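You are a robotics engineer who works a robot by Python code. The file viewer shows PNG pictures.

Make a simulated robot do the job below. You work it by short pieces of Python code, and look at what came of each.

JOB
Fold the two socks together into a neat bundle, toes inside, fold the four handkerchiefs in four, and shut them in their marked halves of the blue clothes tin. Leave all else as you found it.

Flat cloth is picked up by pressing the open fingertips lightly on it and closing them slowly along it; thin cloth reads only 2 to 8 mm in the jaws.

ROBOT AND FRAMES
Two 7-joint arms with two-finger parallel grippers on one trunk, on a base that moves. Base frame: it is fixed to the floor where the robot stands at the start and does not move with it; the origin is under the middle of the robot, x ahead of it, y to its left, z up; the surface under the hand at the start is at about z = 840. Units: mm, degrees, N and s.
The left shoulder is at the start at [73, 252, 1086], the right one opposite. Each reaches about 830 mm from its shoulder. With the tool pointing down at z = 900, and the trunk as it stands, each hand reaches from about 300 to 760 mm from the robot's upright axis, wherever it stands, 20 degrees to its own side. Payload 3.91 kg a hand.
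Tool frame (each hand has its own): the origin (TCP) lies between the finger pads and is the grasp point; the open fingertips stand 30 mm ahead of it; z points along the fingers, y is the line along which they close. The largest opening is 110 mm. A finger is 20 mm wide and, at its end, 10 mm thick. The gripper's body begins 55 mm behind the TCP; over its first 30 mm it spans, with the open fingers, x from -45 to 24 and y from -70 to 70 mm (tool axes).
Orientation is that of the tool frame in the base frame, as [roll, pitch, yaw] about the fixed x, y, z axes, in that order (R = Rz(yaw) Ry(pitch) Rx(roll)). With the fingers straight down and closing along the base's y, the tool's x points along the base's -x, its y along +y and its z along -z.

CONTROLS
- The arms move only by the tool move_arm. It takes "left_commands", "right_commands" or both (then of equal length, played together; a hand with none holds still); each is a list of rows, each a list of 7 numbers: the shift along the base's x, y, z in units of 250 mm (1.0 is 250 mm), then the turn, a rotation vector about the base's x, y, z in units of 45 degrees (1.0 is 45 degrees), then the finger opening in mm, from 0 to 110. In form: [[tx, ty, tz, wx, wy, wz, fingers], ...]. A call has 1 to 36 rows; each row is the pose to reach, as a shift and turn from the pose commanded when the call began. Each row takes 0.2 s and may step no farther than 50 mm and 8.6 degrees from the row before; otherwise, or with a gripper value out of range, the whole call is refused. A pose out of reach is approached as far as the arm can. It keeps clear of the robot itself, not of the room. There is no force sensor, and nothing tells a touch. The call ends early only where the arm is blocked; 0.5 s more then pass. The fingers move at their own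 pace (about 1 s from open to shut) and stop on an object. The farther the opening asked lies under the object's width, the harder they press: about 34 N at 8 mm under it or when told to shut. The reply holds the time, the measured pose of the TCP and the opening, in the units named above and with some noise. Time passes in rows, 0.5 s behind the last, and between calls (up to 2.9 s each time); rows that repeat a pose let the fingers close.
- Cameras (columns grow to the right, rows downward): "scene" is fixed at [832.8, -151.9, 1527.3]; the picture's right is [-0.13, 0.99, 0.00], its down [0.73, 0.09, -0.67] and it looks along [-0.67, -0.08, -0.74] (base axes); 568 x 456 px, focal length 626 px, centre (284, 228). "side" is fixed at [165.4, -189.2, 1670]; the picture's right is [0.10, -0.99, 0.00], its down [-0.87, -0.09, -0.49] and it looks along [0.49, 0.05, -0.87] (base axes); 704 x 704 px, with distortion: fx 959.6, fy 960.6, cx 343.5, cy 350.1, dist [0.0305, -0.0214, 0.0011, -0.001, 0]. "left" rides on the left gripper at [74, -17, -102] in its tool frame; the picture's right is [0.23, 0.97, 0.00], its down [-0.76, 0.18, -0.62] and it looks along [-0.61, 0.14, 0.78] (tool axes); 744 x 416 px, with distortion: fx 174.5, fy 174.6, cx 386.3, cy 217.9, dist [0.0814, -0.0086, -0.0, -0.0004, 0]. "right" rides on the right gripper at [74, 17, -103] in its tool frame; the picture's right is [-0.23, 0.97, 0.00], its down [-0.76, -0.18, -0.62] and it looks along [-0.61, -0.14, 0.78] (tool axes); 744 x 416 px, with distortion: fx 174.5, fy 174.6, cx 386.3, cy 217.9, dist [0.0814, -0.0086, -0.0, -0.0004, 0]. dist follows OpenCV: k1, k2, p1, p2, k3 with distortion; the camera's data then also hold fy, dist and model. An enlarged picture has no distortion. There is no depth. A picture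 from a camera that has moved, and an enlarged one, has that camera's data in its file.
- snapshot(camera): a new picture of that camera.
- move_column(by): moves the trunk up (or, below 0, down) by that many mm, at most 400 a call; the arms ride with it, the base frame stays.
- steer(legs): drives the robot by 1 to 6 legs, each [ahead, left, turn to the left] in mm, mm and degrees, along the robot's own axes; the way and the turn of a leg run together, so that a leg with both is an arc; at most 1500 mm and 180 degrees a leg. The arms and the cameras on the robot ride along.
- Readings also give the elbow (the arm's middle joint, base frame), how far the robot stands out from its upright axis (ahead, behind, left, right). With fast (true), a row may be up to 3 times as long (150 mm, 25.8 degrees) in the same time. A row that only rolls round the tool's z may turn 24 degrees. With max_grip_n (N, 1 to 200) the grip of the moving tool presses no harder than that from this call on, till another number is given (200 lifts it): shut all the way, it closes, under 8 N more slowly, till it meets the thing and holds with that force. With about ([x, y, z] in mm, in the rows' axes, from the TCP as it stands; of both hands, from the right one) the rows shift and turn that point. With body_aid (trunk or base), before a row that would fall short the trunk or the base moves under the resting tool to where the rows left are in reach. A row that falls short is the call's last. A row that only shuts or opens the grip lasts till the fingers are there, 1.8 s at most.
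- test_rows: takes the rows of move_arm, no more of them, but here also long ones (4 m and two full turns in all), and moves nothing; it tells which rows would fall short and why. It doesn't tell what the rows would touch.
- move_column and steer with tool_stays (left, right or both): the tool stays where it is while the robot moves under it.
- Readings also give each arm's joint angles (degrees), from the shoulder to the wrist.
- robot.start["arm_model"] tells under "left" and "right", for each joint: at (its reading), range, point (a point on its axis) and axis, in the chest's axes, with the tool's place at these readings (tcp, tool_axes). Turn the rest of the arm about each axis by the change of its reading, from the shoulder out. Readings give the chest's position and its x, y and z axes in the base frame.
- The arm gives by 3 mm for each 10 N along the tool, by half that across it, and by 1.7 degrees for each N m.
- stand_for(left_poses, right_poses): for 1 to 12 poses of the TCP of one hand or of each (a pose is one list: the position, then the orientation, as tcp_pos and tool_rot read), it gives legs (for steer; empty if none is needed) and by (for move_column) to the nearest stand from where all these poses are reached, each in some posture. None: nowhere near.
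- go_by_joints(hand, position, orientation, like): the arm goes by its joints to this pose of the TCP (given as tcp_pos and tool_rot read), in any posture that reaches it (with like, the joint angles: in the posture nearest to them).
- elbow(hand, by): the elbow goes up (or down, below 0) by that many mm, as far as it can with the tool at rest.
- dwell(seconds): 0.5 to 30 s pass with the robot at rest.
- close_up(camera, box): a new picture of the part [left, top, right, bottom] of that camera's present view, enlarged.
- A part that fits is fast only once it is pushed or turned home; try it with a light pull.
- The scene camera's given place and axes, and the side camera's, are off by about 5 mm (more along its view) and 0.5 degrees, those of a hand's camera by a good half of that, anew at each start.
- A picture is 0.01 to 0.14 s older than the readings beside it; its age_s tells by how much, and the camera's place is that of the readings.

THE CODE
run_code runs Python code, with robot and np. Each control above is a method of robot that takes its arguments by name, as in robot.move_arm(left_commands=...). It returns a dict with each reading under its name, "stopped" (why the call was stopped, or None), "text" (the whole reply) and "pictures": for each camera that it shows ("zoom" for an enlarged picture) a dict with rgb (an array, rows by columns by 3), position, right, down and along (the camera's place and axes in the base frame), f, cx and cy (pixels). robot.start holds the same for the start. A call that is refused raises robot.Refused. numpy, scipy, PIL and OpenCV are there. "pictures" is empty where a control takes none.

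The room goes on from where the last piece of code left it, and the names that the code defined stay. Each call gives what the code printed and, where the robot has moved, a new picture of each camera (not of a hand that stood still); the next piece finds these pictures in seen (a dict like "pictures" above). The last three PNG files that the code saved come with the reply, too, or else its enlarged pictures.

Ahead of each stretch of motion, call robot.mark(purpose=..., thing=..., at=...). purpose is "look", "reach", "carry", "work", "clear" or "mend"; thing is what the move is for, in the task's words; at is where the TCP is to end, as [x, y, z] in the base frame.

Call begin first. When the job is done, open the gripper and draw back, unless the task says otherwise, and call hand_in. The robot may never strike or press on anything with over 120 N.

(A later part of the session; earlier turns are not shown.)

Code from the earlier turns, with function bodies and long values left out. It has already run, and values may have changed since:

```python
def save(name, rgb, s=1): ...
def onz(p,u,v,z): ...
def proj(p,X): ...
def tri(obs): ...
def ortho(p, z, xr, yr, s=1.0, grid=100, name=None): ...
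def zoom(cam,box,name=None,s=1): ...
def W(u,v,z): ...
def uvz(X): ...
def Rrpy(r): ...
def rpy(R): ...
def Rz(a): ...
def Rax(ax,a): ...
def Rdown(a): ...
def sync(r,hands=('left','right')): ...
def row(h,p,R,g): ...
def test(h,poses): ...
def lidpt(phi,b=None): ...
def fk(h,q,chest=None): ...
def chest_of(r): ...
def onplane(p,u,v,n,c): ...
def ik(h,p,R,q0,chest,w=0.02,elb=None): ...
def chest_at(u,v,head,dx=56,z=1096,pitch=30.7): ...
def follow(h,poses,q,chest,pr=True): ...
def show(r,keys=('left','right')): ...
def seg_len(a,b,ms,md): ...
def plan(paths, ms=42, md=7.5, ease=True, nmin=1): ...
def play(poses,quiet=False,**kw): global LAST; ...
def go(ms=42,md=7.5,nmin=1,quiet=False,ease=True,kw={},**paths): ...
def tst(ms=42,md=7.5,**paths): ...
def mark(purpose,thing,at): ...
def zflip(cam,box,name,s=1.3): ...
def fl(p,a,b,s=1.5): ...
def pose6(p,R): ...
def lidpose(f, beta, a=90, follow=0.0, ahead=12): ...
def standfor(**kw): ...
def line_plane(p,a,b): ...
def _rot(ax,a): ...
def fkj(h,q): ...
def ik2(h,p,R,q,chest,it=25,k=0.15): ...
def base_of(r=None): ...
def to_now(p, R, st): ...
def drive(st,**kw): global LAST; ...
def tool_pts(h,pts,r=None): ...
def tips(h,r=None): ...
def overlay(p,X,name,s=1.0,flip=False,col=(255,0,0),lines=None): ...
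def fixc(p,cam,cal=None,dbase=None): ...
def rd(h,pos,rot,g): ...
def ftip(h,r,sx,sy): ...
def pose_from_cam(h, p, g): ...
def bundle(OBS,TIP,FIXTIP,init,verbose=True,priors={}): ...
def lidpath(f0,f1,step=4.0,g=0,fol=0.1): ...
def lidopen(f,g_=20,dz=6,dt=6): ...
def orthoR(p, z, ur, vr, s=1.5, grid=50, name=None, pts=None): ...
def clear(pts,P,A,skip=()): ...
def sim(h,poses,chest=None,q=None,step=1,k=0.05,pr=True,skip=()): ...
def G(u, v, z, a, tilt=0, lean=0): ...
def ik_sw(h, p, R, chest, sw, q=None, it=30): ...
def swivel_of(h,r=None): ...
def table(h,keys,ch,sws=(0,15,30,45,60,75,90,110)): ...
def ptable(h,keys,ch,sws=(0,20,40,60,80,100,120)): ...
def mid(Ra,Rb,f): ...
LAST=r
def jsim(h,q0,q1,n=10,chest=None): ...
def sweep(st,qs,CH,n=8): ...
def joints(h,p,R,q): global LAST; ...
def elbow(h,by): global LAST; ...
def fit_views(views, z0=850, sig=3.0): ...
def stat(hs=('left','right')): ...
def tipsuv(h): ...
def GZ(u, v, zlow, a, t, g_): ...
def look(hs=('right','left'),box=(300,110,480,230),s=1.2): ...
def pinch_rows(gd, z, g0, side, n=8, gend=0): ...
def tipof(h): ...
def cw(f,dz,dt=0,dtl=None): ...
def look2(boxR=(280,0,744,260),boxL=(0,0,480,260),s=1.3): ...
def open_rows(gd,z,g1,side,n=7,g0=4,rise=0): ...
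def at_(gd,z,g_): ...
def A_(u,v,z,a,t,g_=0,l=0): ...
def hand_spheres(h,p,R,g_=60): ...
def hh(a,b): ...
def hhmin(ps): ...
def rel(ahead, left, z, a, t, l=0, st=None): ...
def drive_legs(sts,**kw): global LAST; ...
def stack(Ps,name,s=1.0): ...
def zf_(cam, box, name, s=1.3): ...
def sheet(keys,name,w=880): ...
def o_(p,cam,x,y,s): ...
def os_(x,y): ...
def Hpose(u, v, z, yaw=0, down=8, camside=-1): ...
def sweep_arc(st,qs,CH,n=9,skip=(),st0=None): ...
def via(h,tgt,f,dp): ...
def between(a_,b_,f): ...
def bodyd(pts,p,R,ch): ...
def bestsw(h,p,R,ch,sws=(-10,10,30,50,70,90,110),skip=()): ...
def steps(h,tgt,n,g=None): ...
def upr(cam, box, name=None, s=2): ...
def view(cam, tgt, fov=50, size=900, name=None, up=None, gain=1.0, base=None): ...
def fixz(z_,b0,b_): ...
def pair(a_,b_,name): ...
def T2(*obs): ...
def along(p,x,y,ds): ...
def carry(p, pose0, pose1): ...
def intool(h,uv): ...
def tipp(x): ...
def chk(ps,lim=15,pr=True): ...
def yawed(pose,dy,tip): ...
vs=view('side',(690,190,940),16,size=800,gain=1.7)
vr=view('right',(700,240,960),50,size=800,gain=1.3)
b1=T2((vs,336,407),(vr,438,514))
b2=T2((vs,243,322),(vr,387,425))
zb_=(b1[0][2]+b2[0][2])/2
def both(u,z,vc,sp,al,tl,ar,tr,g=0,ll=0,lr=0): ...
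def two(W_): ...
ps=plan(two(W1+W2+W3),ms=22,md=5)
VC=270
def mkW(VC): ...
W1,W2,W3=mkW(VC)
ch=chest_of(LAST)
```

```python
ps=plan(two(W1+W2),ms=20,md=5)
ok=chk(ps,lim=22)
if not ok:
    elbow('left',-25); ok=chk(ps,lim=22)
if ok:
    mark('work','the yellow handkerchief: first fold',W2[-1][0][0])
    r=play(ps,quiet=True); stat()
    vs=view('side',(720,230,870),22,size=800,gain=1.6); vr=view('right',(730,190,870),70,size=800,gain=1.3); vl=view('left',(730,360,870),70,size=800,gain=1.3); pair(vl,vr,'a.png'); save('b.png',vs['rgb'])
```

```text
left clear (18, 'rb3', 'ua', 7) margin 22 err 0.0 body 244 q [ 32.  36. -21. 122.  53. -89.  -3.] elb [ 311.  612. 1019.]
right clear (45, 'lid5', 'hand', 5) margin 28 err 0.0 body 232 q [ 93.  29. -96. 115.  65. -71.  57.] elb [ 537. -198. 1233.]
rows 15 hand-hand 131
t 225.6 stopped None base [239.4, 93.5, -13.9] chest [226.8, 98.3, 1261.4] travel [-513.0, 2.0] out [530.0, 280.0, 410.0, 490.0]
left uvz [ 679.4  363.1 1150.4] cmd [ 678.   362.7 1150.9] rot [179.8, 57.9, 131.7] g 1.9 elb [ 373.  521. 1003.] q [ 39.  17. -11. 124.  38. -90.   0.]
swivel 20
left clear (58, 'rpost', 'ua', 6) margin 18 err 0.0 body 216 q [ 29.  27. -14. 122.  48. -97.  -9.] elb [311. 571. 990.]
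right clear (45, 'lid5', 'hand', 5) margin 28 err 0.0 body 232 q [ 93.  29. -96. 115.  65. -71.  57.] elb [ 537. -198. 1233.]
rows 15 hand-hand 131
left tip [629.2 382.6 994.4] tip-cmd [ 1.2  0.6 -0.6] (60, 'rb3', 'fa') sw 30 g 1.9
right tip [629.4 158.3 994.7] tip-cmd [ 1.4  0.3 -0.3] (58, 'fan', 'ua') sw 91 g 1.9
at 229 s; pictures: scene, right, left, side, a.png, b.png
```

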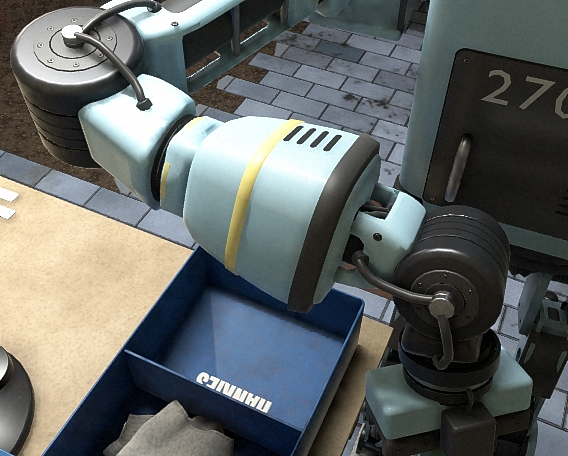

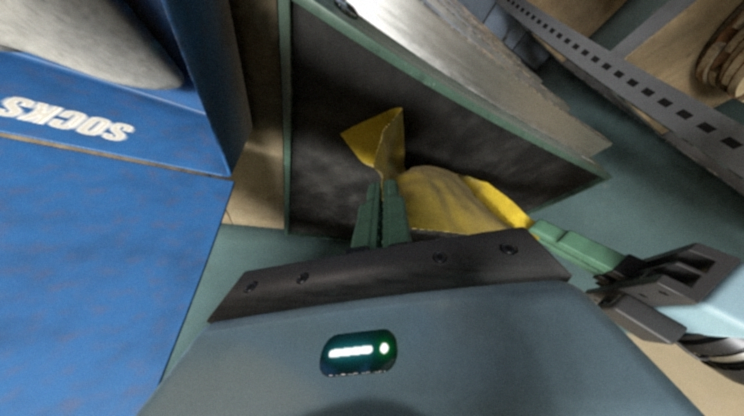

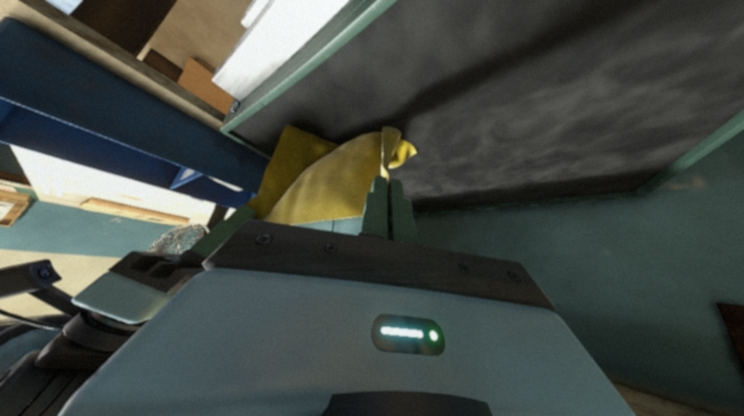

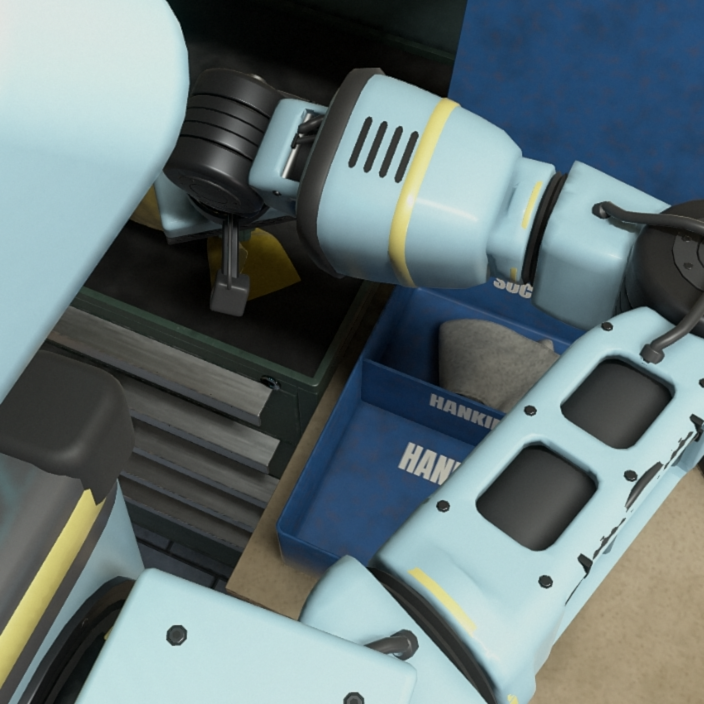

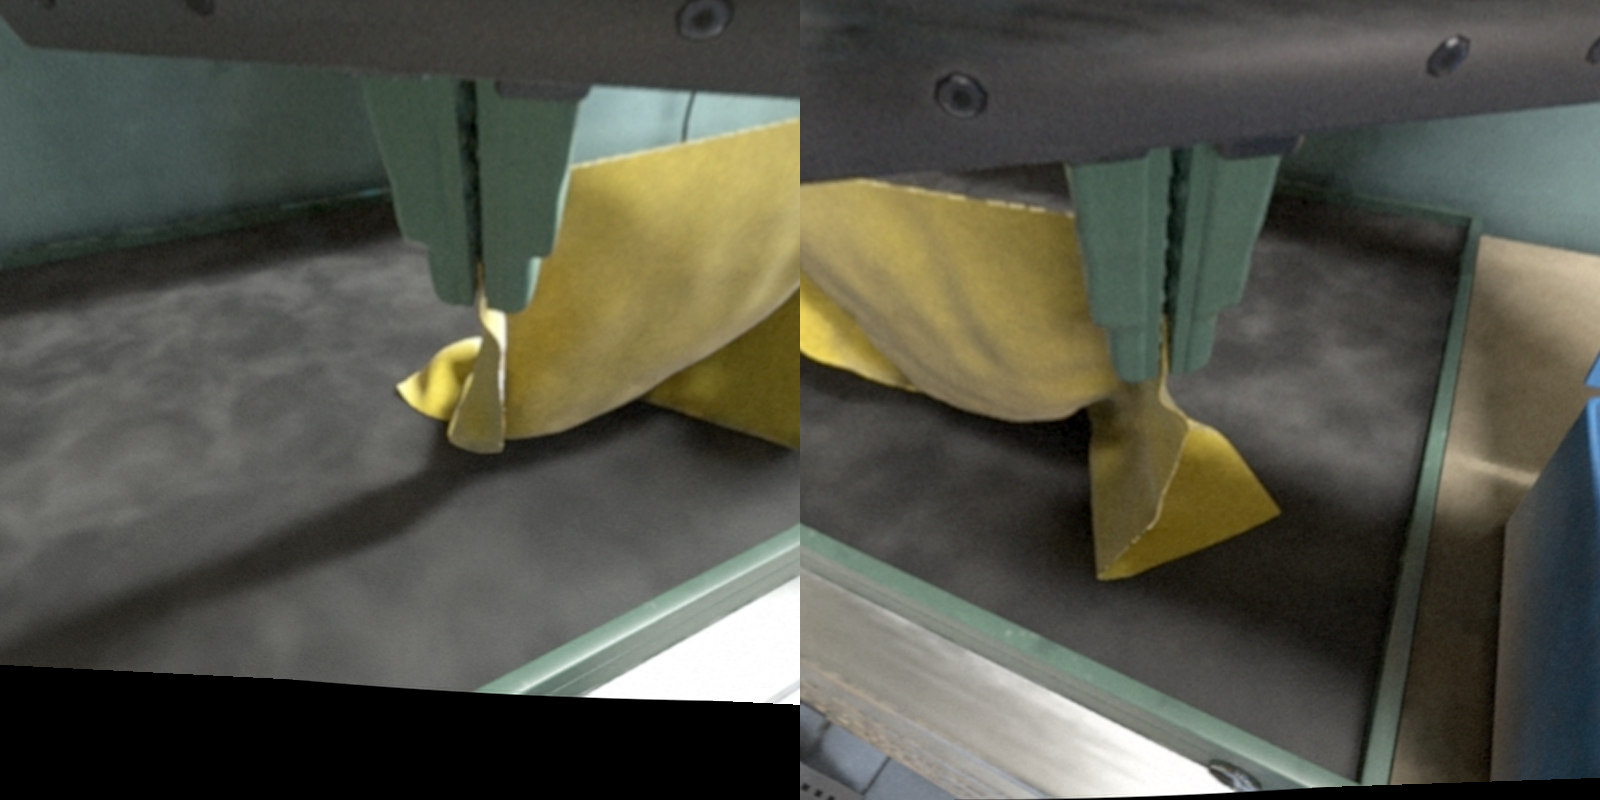

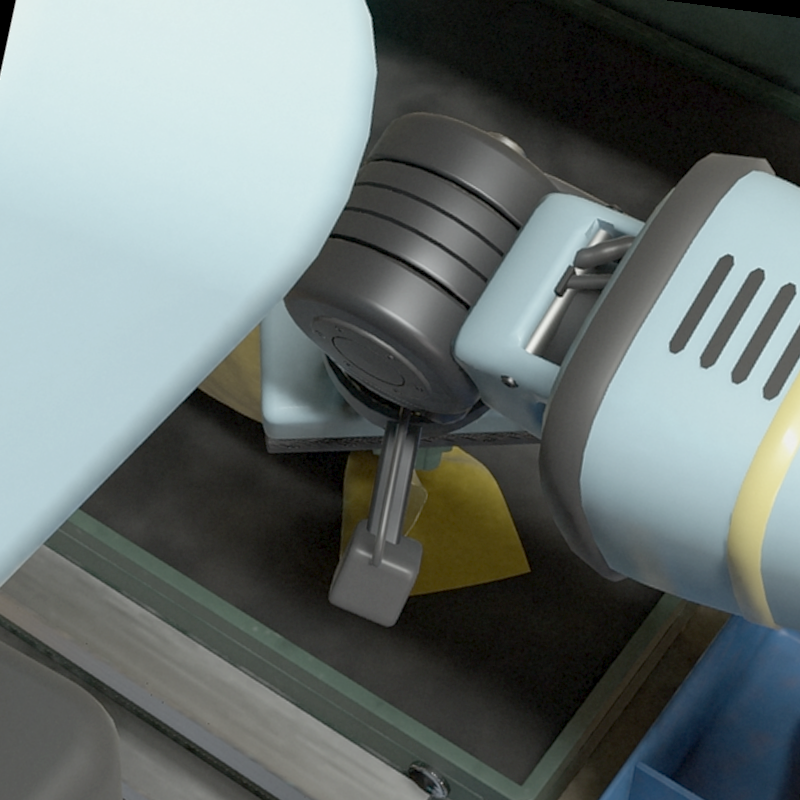

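```python
VC=270; SP=228
Wu=[both(670,1080,VC,226,-40,44,36,32),both(735,1135,VC,SP,-36,53,32,42),both(772,1142,VC,SP,-36,55,32,45)]
Wd=[both(772,1116,VC,SP,-36,54,32,44),both(715,1104,VC,SP,-37,53,33,42),both(650,1068,VC,SP,-38,52,35,38),both(590,1010,VC,SP,-40,48,37,30),both(545,945,VC,SP,-42,42,38,22),both(520,905,VC,SP,-44,36,38,18)]
Wf=[both(590,965,VC,SP,-44,34,40,16),both(670,965,VC,SP,-45,24,40,12),both(722,915,VC,SP,-48,12,42,6),both(742,862,VC,SP,-50,4,45,2)]
ps=plan(two(Wu+Wd+Wf),ms=25,md=5)
sim('left',ps['left'],step=3); sim('right',ps['right'],step=3); chk(ps)
```

```text
[ 621.  394. 1032.] e 0.0 mg 18 body 233 (58, 'rb3', 'fa') q [ 30.  26. -13. 122.  49. -97.  -9.] elb [318. 569. 992.]
[ 652.  396. 1097.] e 0.0 mg 18 body 244 (53, 'rb3', 'fa') q [ 38.  25. -10. 120.  52. -97.  -7.] elb [ 356.  565. 1012.]
[ 707.  398. 1145.] e 0.0 mg 23 body 244 (50, 'rpost', 'ua') q [ 46.  22. -10. 112.  50. -92.  -8.] elb [ 392.  551. 1032.]
[ 752.  398. 1135.] e 0.0 mg 30 body 240 (53, 'wshelf', 'hand') q [ 48.  19. -11. 102.  48. -85. -13.] elb [ 406.  538. 1038.]
[ 684.  398. 1115.] e 0.0 mg 26 body 235 (54, 'rpost', 'fa') q [ 38.  23.  -8. 117.  50. -89.  -9.] elb [ 359.  555. 1008.]
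[ 622.  399. 1077.] e 0.0 mg 16 body 225 (50, 'rb3', 'fa') q [ 25.  25.  -5. 128.  51. -88.  -9.] elb [297. 566. 981.]
[ 570.  398. 1026.] e 0.0 mg 10 body 206 (55, 'rb3', 'fa') q [ 13.  27.  -3. 134.  50. -85. -12.] elb [232. 573. 967.]
[529. 397. 966.] e 0.0 mg 9 body 195 (67, 'rb3', 'fa') q [  2.  29.  -5. 135.  46. -82. -16.] elb [178. 575. 965.]
[530. 396. 948.] e 0.0 mg 11 body 195 (66, 'rb3', 'ua') q [  6.  29.  -9. 133.  45. -87. -15.] elb [195. 578. 966.]
[587. 395. 990.] e 0.0 mg 19 body 217 (62, 'rb3', 'fa') q [ 22.  28. -13. 125.  47. -96. -12.] elb [279. 573. 978.]
[660. 393. 992.] e 0.0 mg 14 body 238 (64, 'rpost', 'ua') q [  39.   24.  -22.  107.   46. -101.  -14.] elb [ 361.  556. 1011.]
[716. 389. 946.] e 0.0 mg 15 body 236 (62, 'rpost', 'ua') q [  50.   19.  -32.   83.   42. -100.  -21.] elb [ 414.  528. 1041.]
[741. 386. 892.] e 0.0 mg 20 body 227 (51, 'wshelf', 'fa') q [ 56.  13. -38.  64.  38. -95. -28.] elb [ 441.  495. 1058.]
left worst (50, 'rb3', 'fa', 14) margin 9 err 0.0 body 191
[ 625.  151. 1035.] e 0.0 mg 29 body 233 (58, 'fan', 'ua') q [ 94.  30. -95. 115.  65. -72.  56.] elb [ 536. -202. 1237.]
[ 655.  148. 1101.] e 0.0 mg 28 body 235 (62, 'fan', 'ua') q [ 98.  32. -90. 116.  65. -71.  56.] elb [ 531. -216. 1264.]
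[ 709.  146. 1150.] e 0.0 mg 34 body 247 (66, 'fan', 'ua') q [100.  33. -88. 110.  62. -67.  55.] elb [ 530. -219. 1276.]
[ 754.  145. 1139.] e 0.0 mg 42 body 268 (36, 'lid6', 'hand') q [ 98.  32. -88. 102.  58. -61.  51.] elb [ 533. -213. 1263.]
[ 686.  145. 1120.] e 0.0 mg 28 body 240 (65, 'fan', 'ua') q [ 97.  35. -89. 116.  56. -67.  59.] elb [ 526. -227. 1259.]
[ 626.  146. 1083.] e 0.0 mg 19 body 211 (65, 'fan', 'ua') q [ 95.  35. -92. 125.  54. -71.  65.] elb [ 526. -228. 1244.]
[ 575.  147. 1032.] e 0.0 mg 16 body 182 (62, 'fan', 'ua') q [ 91.  32. -96. 128.  53. -74.  69.] elb [ 530. -215. 1223.]
[535. 149. 971.] e 0.0 mg 17 body 156 (64, 'fan', 'ua') q [  86.   28. -101.  127.   51.  -76.   71.] elb [ 532. -195. 1191.]
[535. 150. 953.] e 0.0 mg 21 body 162 (66, 'fan', 'ua') q [  85.   27. -102.  123.   55.  -75.   68.] elb [ 534. -186. 1186.]
[593. 151. 994.] e 0.0 mg 29 body 217 (60, 'fan', 'ua') q [ 91.  27. -97. 115.  67. -74.  55.] elb [ 540. -187. 1219.]
[664. 152. 994.] e 0.0 mg 42 body 269 (64, 'fan', 'ua') q [ 92.  23. -96.  97.  76. -73.  41.] elb [ 546. -166. 1224.]
[718. 154. 946.] e 0.0 mg 38 body 263 (44, 'lid4', 'fa') q [ 88.  15. -97.  75.  81. -73.  24.] elb [ 551. -121. 1201.]
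[741. 155. 892.] e 0.0 mg 30 body 243 (24, 'lid3', 'fa') q [ 83.   7. -98.  57.  83. -72.  11.] elb [ 546.  -75. 1171.]
right worst (24, 'lid3', 'fa', 36) margin 16 err 0.0 body 145
left clear (50, 'rb3', 'fa', 14) margin 9 err 0.0 body 191 q [ 56.  13. -38.  64.  38. -95. -28.] elb [ 441.  495. 1058.]
right clear (24, 'lid3', 'fa', 36) margin 16 err 0.0 body 145 q [ 83.   7. -98.  57.  83. -72.  11.] elb [ 546.  -75. 1171.]
rows 37 hand-hand 121
at 229 s; pictures: none, as the robot has not moved
```

```python
ps=plan(two(Wu),ms=28,md=5)
mark('mend','the yellow handkerchief: it buckled on the mat',Wu[-1][0][0])
r=play(ps,quiet=True); stat()
vs=view('side',(780,220,940),20,size=800,gain=1.7); vr=view('right',(780,260,1000),70,size=800,gain=1.3); pair(vs,vr,'a.png')
```

```text
left tip [ 773.1  381.7 1143.1] tip-cmd [ 1.1 -2.3  1.1] (54, 'wshelf', 'hand') sw 20 g 1.9
right tip [ 772.6  158.9 1142.9] tip-cmd [0.6 2.9 0.9] (40, 'lid6', 'hand') sw 89 g 1.9
at 232 s; pictures: scene, right, left, side, a.png
```

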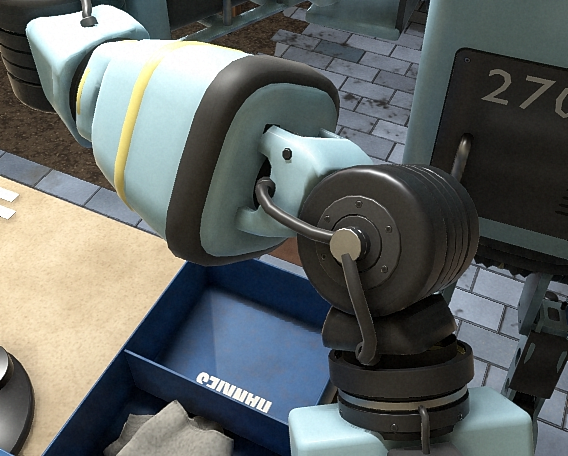

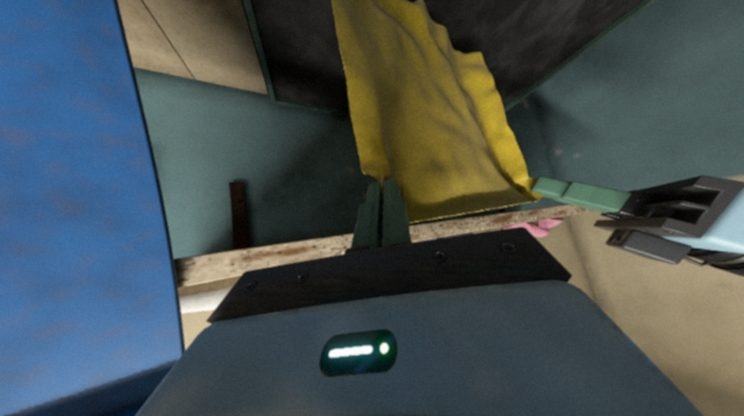

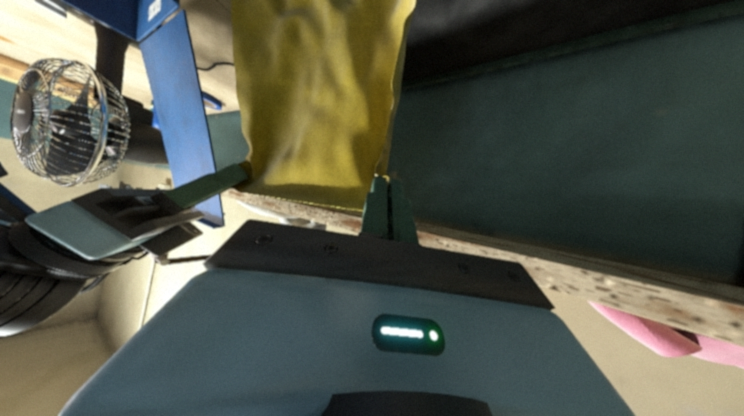

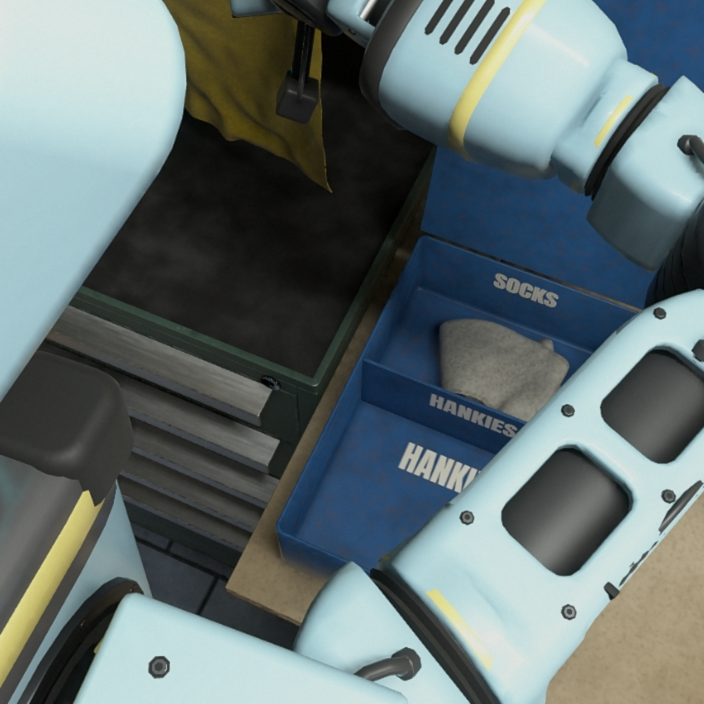

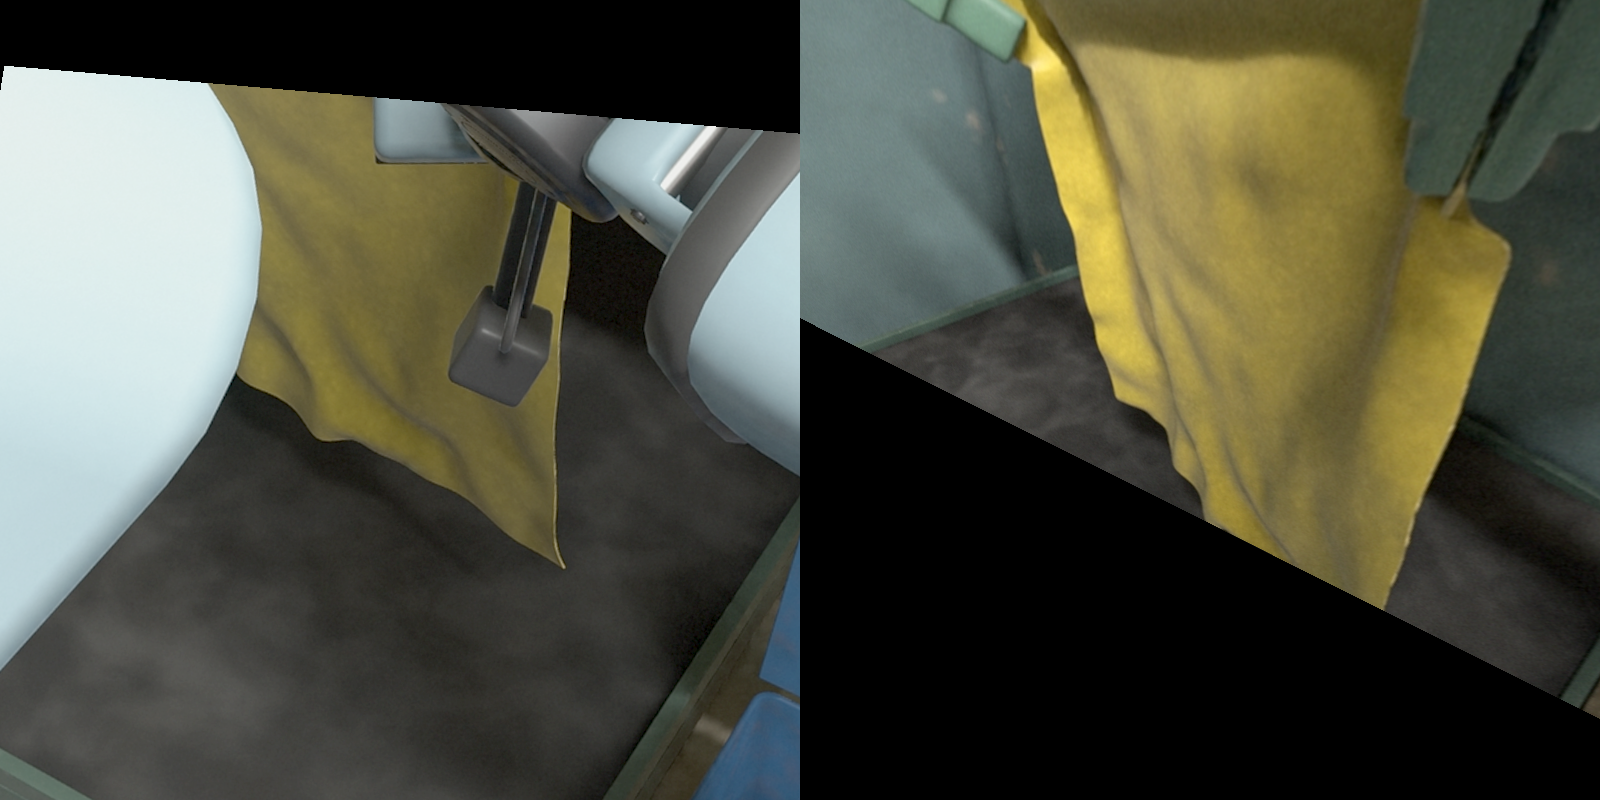

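```python
def Epos(h): 
    R_=Rrpy(LAST[h+'_tool_rot']); return uvz(np.array(LAST[h+'_tcp_pos'])+R_.apply([-10,0,14]))
DE=Epos('left')[1]-Epos('right')[1]; print(Epos('left'),Epos('right'),DE)
def bothE(u,z,vc,de,al,tl,ar,tr,g=0,ll=0,lr=0):
    L_=G(u,0,z,al,tl,ll); R_=G(u,0,z,ar,tr,lr)
    el=uvz(L_[0]+L_[1].apply([-10,0,14]))[1]; er=uvz(R_[0]+R_[1].apply([-10,0,14]))[1]
    return (*G(u,vc+de/2-el,z,al,tl,ll),g),(*G(u,vc-de/2-er,z,ar,tr,lr),g)
de=DE-3
Wd=[bothE(772,1118,VC,de,-36,54,32,44),bothE(715,1106,VC,de,-37,53,33,42),bothE(650,1070,VC,de,-38,52,35,38),bothE(590,1010,VC,de,-40,48,37,30),bothE(545,945,VC,de,-42,42,38,22),bothE(522,905,VC,de,-44,36,38,18)]
print([round(tipp(w[0])[1]-tipp(w[1])[1]) for w in Wd])
ps=plan(two(Wd),ms=28,md=5)
if chk(ps,lim=22):
    mark('work','the yellow handkerchief: first fold',Wd[-1][0][0])
    r=play(ps,quiet=True); stat()
    vs=view('side',(680,230,860),22,size=800,gain=1.6); vr=view('right',(680,240,860),70,size=800,gain=1.2); vl=view('left',(680,300,860),70,size=800,gain=1.2); pair(vl,vr,'a.png')
```

```text
[ 767.2  386.1 1160.5] [ 768.9  156.7 1161.3] 229.42096427072215
[220, 221, 221, 223, 226, 228]
left clear (53, 'wshelf', 'hand', 0) margin 9 err 0.0 body 188 q [ -1.  29.  -8. 134.  43. -83. -18.] elb [162. 574. 965.]
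right clear (37, 'lid6', 'hand', 0) margin 16 err 0.0 body 143 q [  82.   26. -104.  126.   49.  -76.   72.] elb [ 530. -185. 1171.]
rows 14 hand-hand 143
left tip [522.8 382.7 904.8] tip-cmd [ 0.8  0.4 -0.2] (70, 'rb3', 'ua') sw 34 g 1.9
right tip [523.3 155.6 904.8] tip-cmd [ 1.3  1.6 -0.2] (69, 'fan', 'ua') sw 89 g 1.9
at 235 s; pictures: scene, right, left, side, a.png
```

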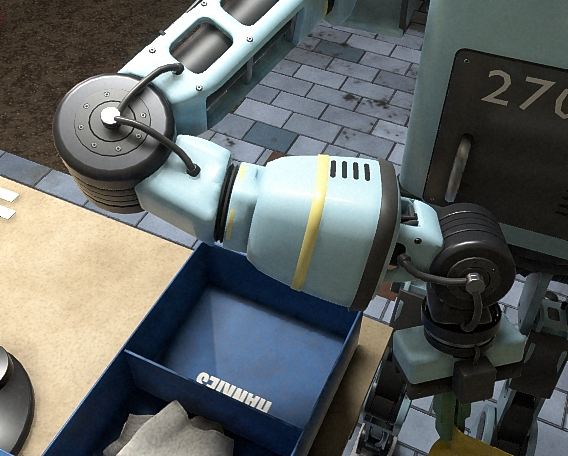

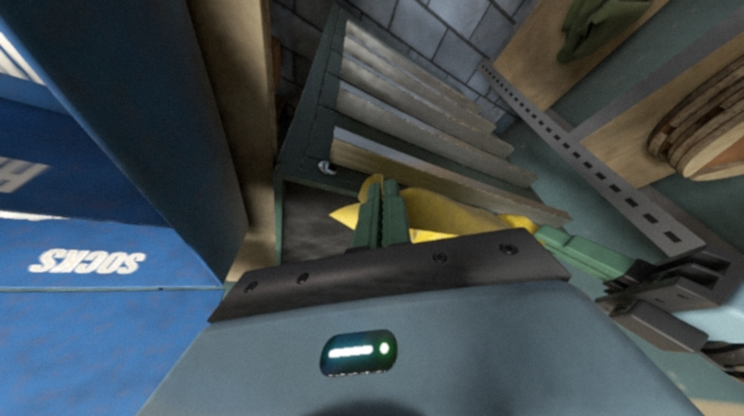

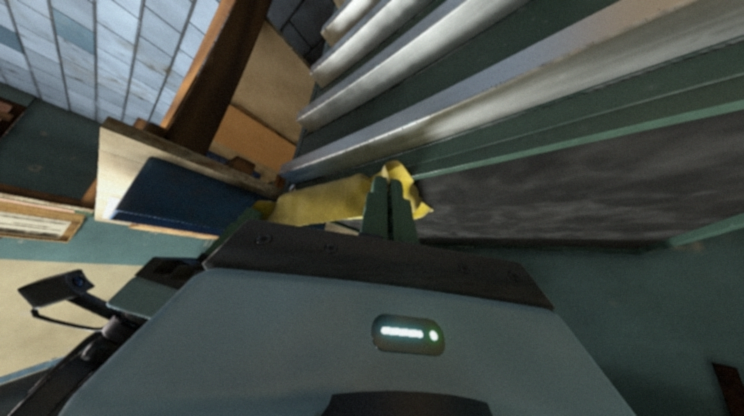

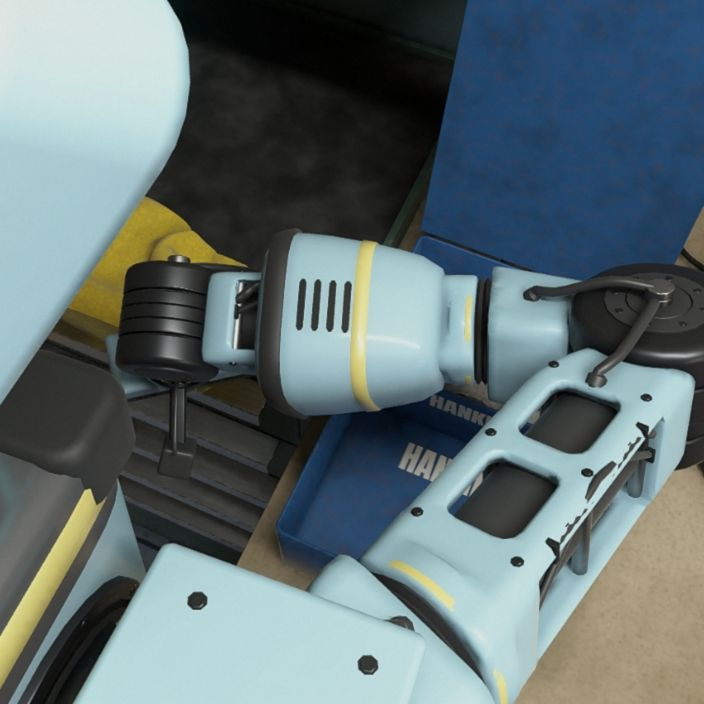

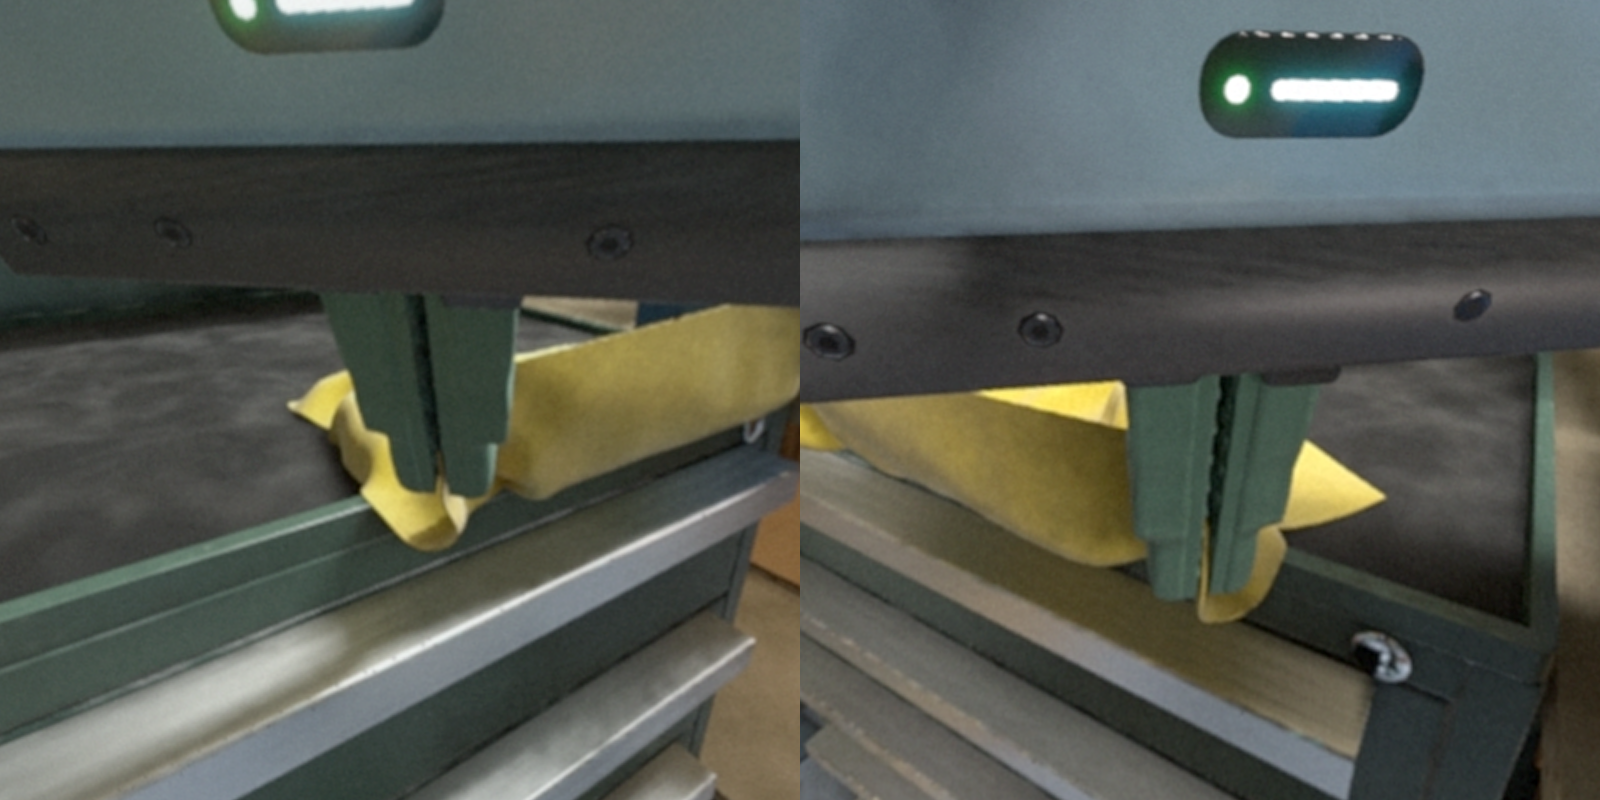

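```python
print('R',uvz(onz(vr,585,497,853)),'L',uvz(onz(vl,288,405,853)))
sd_=fixc(seen['side'],'side'); print([uvz(onz(sd_,x,y,860)).round(0) for x,y in [(146,197),(180,218),(210,248),(248,267)]])
vs=view('side',(640,250,860),14,size=900,gain=1.7); vl=view('left',(660,400,860),30,size=900,gain=1.2); pair(vs,vl,'a.png')
```

```text
R [646.4 127.5 853. ] L [723.9 352.3 853. ]
[array([706., 319., 860.]), array([697., 274., 860.]), array([676., 227., 860.]), array([671., 182., 860.])]
at 235 s; pictures: a.png
```

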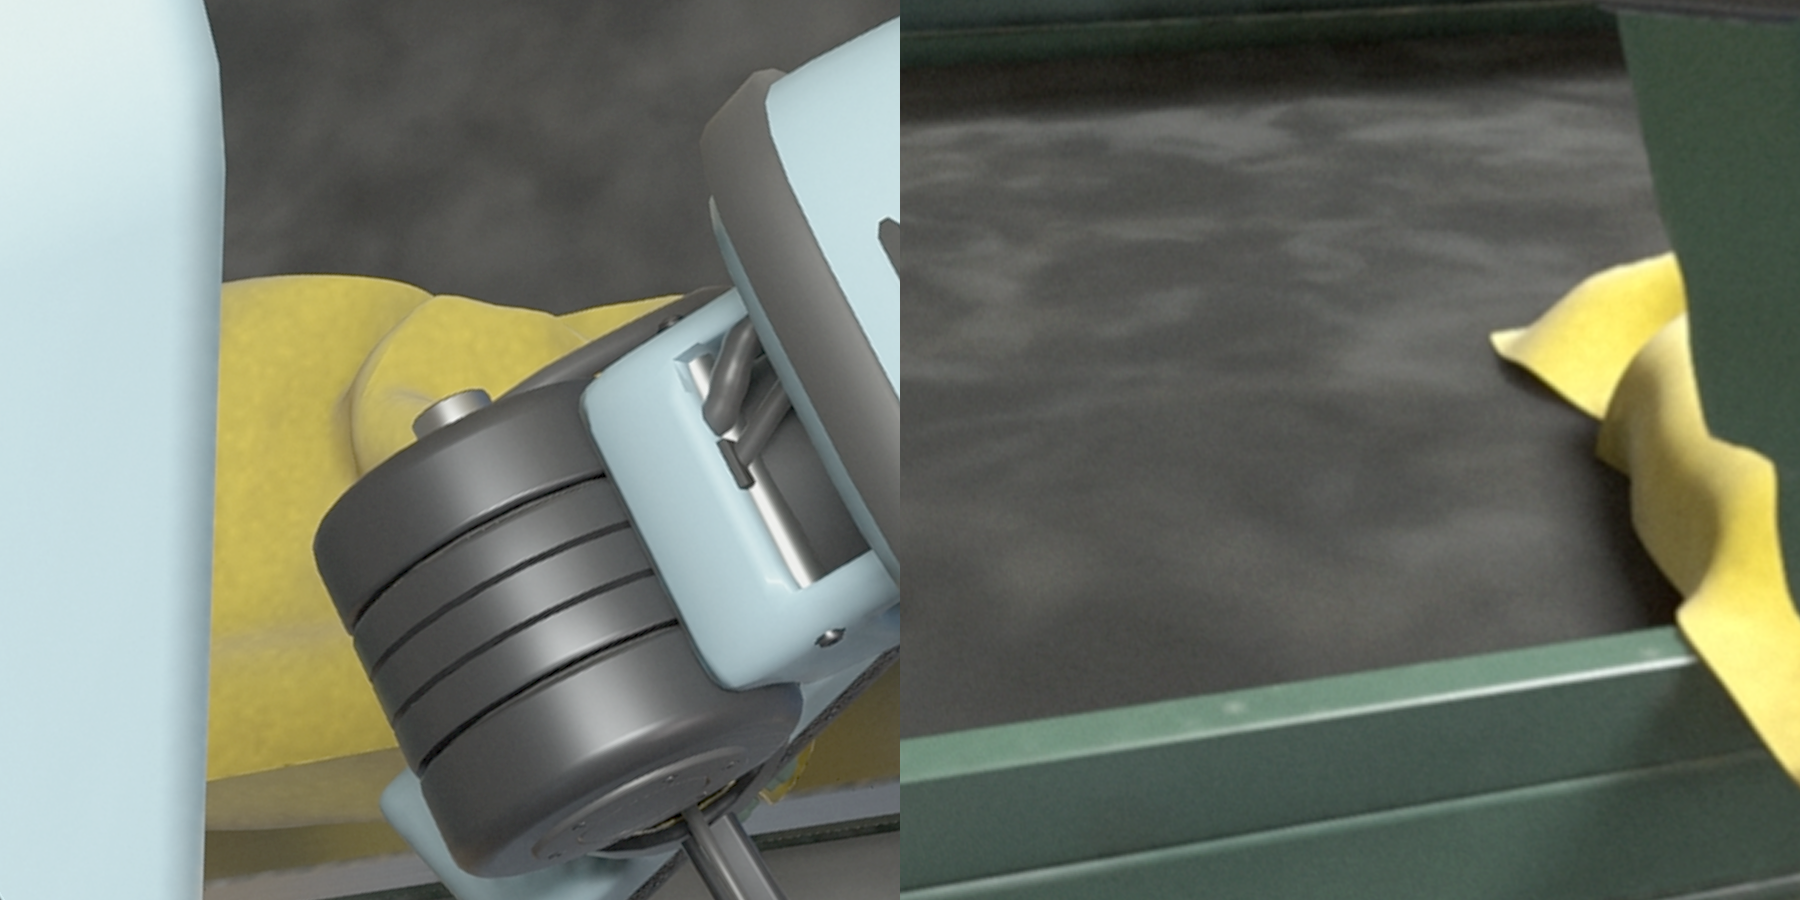

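```python
def rodsim(rows,u0,z0,L=262,w=8.,c=0.8,delay=0.0):
    dt=0.002; T=len(rows)*0.2+0.9; tt=np.r_[0,0.2*np.arange(1,len(rows)+1)]; R_=np.array([(u0,z0)]+list(rows),float)
    x=R_[0].copy(); v_=np.zeros(2); th=0;om=0; out=[]
    for t in np.arange(0,T,dt):
        aim=np.array([np.interp(t-delay,tt,R_[:,i]) for i in (0,1)]); a_=w*w*(aim-x)-2*w*v_; v_+=a_*dt; x+=v_*dt
        om+=(1.5/L*(-(9810+a_[1])*np.sin(th)-a_[0]*np.cos(th))-c*om)*dt; th+=om*dt
        if x[1]-L*np.cos(th)<850: return round(t,2),x.round(),round(np.degrees(th)),round(x[0]+L*np.sin(th)),round(np.degrees(om))
    return None
cands={'plain':((772,1140),[(690,1120),(580,1040),(530,950),(515,900)]),
'plain2':((772,1125),[(660,1095),(560,1000),(520,915)]),
'swing':((600,1140),[(685,1145),(770,1145),(690,1110),(590,1020),(530,935),(515,900)]),
'swing2':((600,1140),[(700,1145),(770,1140),(670,1070),(570,975),(520,905)]),
'swing3':((620,1150),[(670,1150),(720,1150),(770,1145),(680,1080),(580,985),(520,905)]),
'swing4':((640,1150),[(770,1150),(760,1125),(660,1040),(570,950),(525,900)]),
'swing5':((640,1150),[(705,1150),(770,1140),(690,1060),(590,965),(525,900)]),
'norm':((660,1140),[(709,1140),(758,1140),(716,1114),(678,1083),(640,1050),(605,1015),(572,980),(542,940),(520,900)])}
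for k_,(s0,rw) in cands.items(): print(k_,[rodsim(rw,*s0,w=w_) for w_ in (8,14)])
```

```text
plain [(np.float64(0.42), array([ 685., 1105.]), 13, 743, 8), (np.float64(0.36), array([ 673., 1102.]), 16, 745, 13)]
plain2 [(np.float64(0.31), array([ 712., 1105.]), 13, 769, 41), (np.float64(0.28), array([ 691., 1100.]), 17, 769, 47)]
swing [(np.float64(0.87), array([ 659., 1079.]), 29, 785, -66), (np.float64(0.84), array([ 638., 1061.]), 36, 793, -134)]
swing2 [(np.float64(0.8), array([ 671., 1072.]), 32, 809, -1), (np.float64(0.78), array([ 647., 1046.]), 41, 820, -81)]
swing3 [(np.float64(0.96), array([ 694., 1094.]), 21, 790, 7), (np.float64(0.92), array([ 685., 1082.]), 28, 806, -9)]
swing4 [(np.float64(0.73), array([ 696., 1077.]), 30, 827, 14), (np.float64(0.71), array([ 673., 1051.]), 40, 842, -60)]
swing5 [(np.float64(0.72), array([ 710., 1096.]), 20, 801, 98), (np.float64(0.7), array([ 700., 1073.]), 32, 837, 89)]
norm [(np.float64(0.88), array([ 703., 1105.]), 13, 763, -55), (np.float64(0.83), array([ 699., 1100.]), 17, 776, -87)]
at 235 s; pictures: none, as the robot has not moved
```

```python
de=DE-5
Wu=[bothE(570,990,VC,de,-42,44,38,26),bothE(630,1090,VC,de,-40,52,35,38),bothE(650,1150,VC,de,-38,58,33,45)]
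ps=plan(two(Wu),ms=35,md=6)
Wfl=[bothE(770,1150,VC,de,-36,56,32,45),bothE(762,1126,VC,de,-36,55,32,44),bothE(665,1042,VC,de,-38,50,35,36),bothE(578,955,VC,de,-41,43,37,26),bothE(532,900,VC,de,-43,38,38,20)]
if chk(ps,lim=22):
    mark('mend','the yellow handkerchief: it lay in humps',Wu[-1][0][0])
    r=play(ps,quiet=True); stat()
    print(chk(plan(two(Wfl),ms=30)))
    vs=view('side',(660,220,940),20,size=800,gain=1.7); vr=view('right',(660,260,1000),70,size=800,gain=1.3); pair(vs,vr,'a.png')
```

```text
left clear (50, 'rb3', 'fa', 5) margin 9 err 0.0 body 190 q [ 37.  23.  -2. 130.  55. -94.  -3.] elb [ 352.  559. 1006.]
right clear (60, 'fan', 'ua', 2) margin 16 err 0.0 body 149 q [103.  36. -86. 127.  56. -73.  68.] elb [ 523. -233. 1287.]
rows 9 hand-hand 142
left tip [ 650.7  376.5 1149.7] tip-cmd [ 0.7 -0.6 -0.3] (52, 'rb3', 'fa') sw 21 g 1.9
right tip [ 651.1  160.8 1149.8] tip-cmd [ 1.1  0.7 -0.2] (75, 'fan', 'ua') sw 90 g 1.9
left clear (53, 'rb3', 'fa', 0) margin 12 err 0.0 body 190 q [ -1.  30.  -8. 132.  43. -79. -18.] elb [162. 576. 966.]
right clear (44, 'lid6', 'hand', 4) margin 19 err 0.0 body 151 q [  81.   27. -104.  125.   47.  -74.   72.] elb [ 528. -189. 1166.]
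rows 17 hand-hand 141
True
at 239 s; pictures: scene, right, left, side, a.png
```

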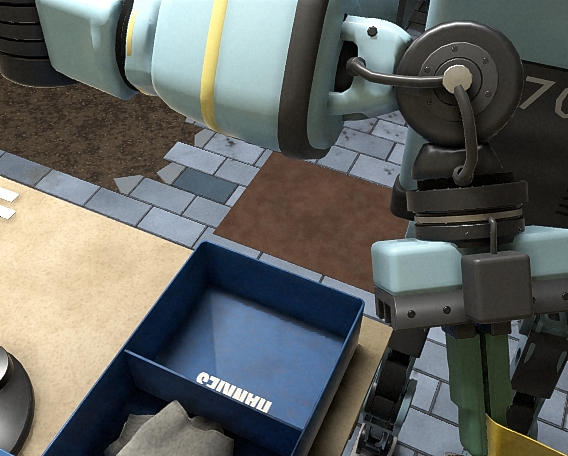

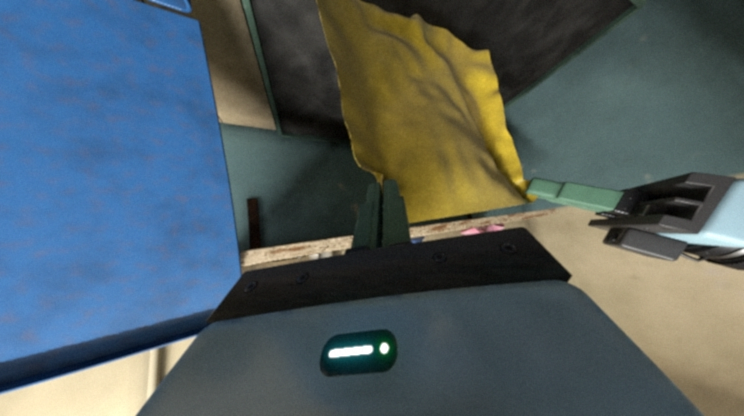

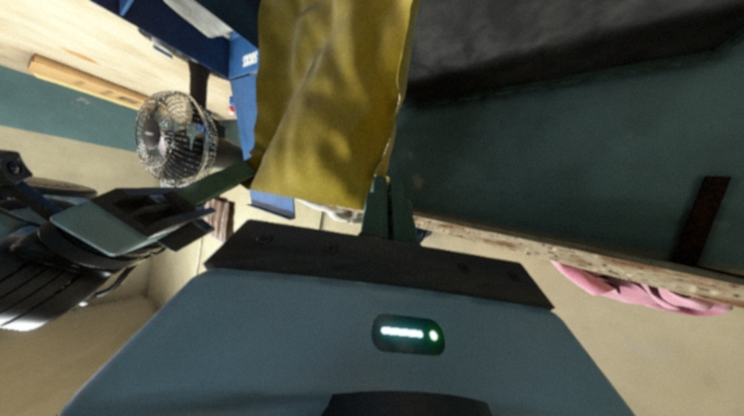

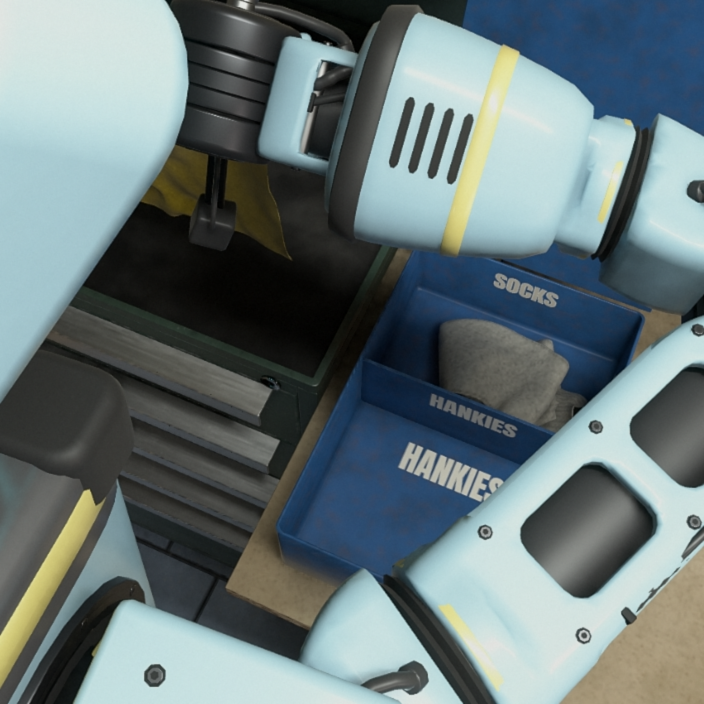

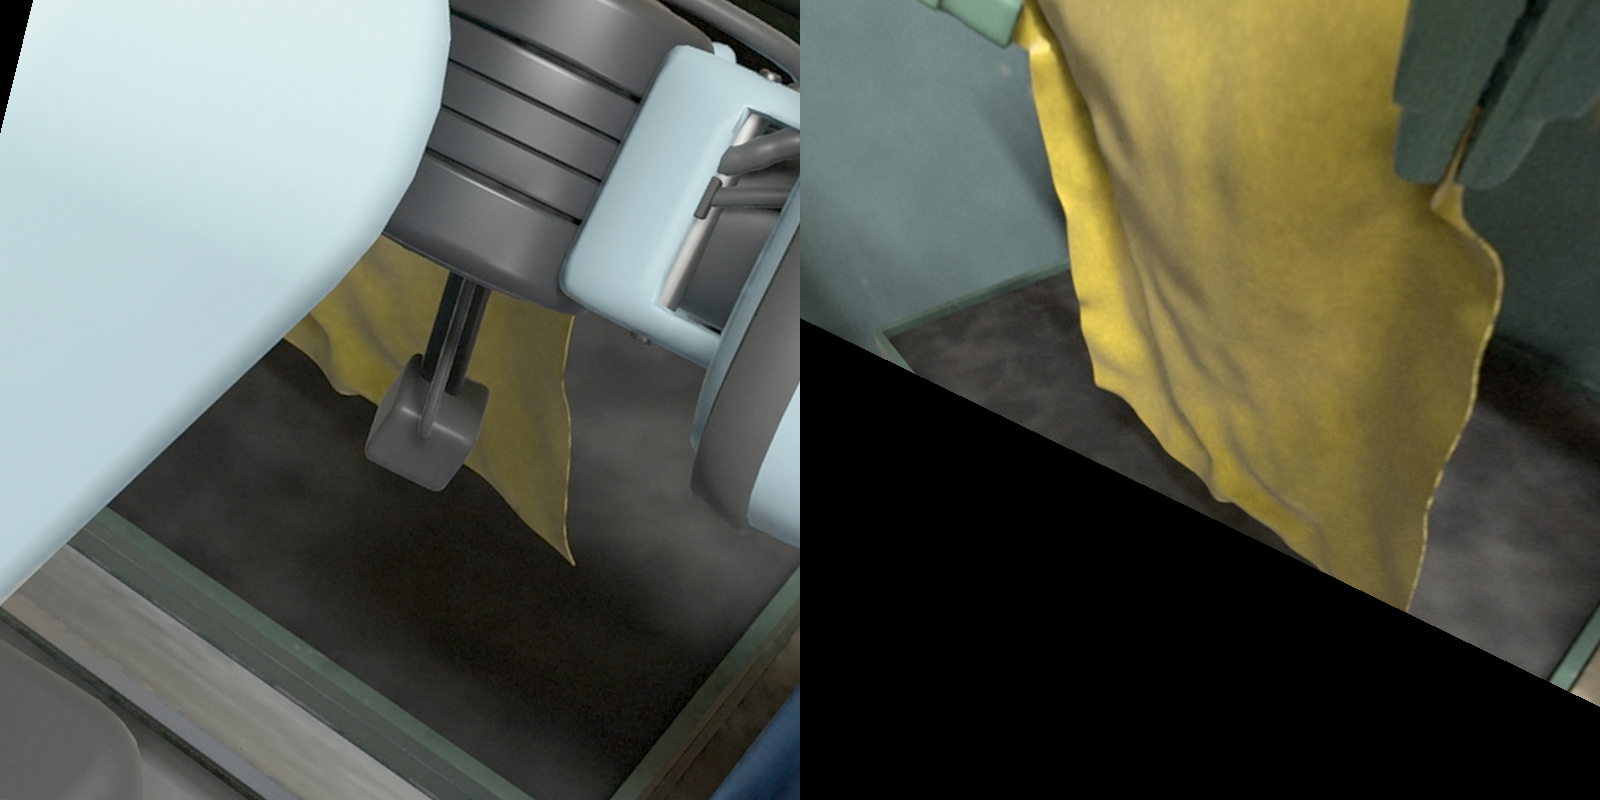

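```python
print(T2((vs,345,394),(vr,422,501)),T2((vs,378,405),(vr,455,520)))
rb=fixc(robot.snapshot(camera='right')['pictures']['right'],'right')
vr2=view('right',(680,180,930),40,size=800,gain=1.5); vl2=view('left',(660,200,1000),70,size=800,gain=1.3); pair(vl2,vr2,'a.png')
```

```text
(array([701.3, 283.3, 856.8]), [3.3, 3.3]) (array([923. , 438.4, 488.3]), [4.8, 4.8])
at 241 s; pictures: a.png
```

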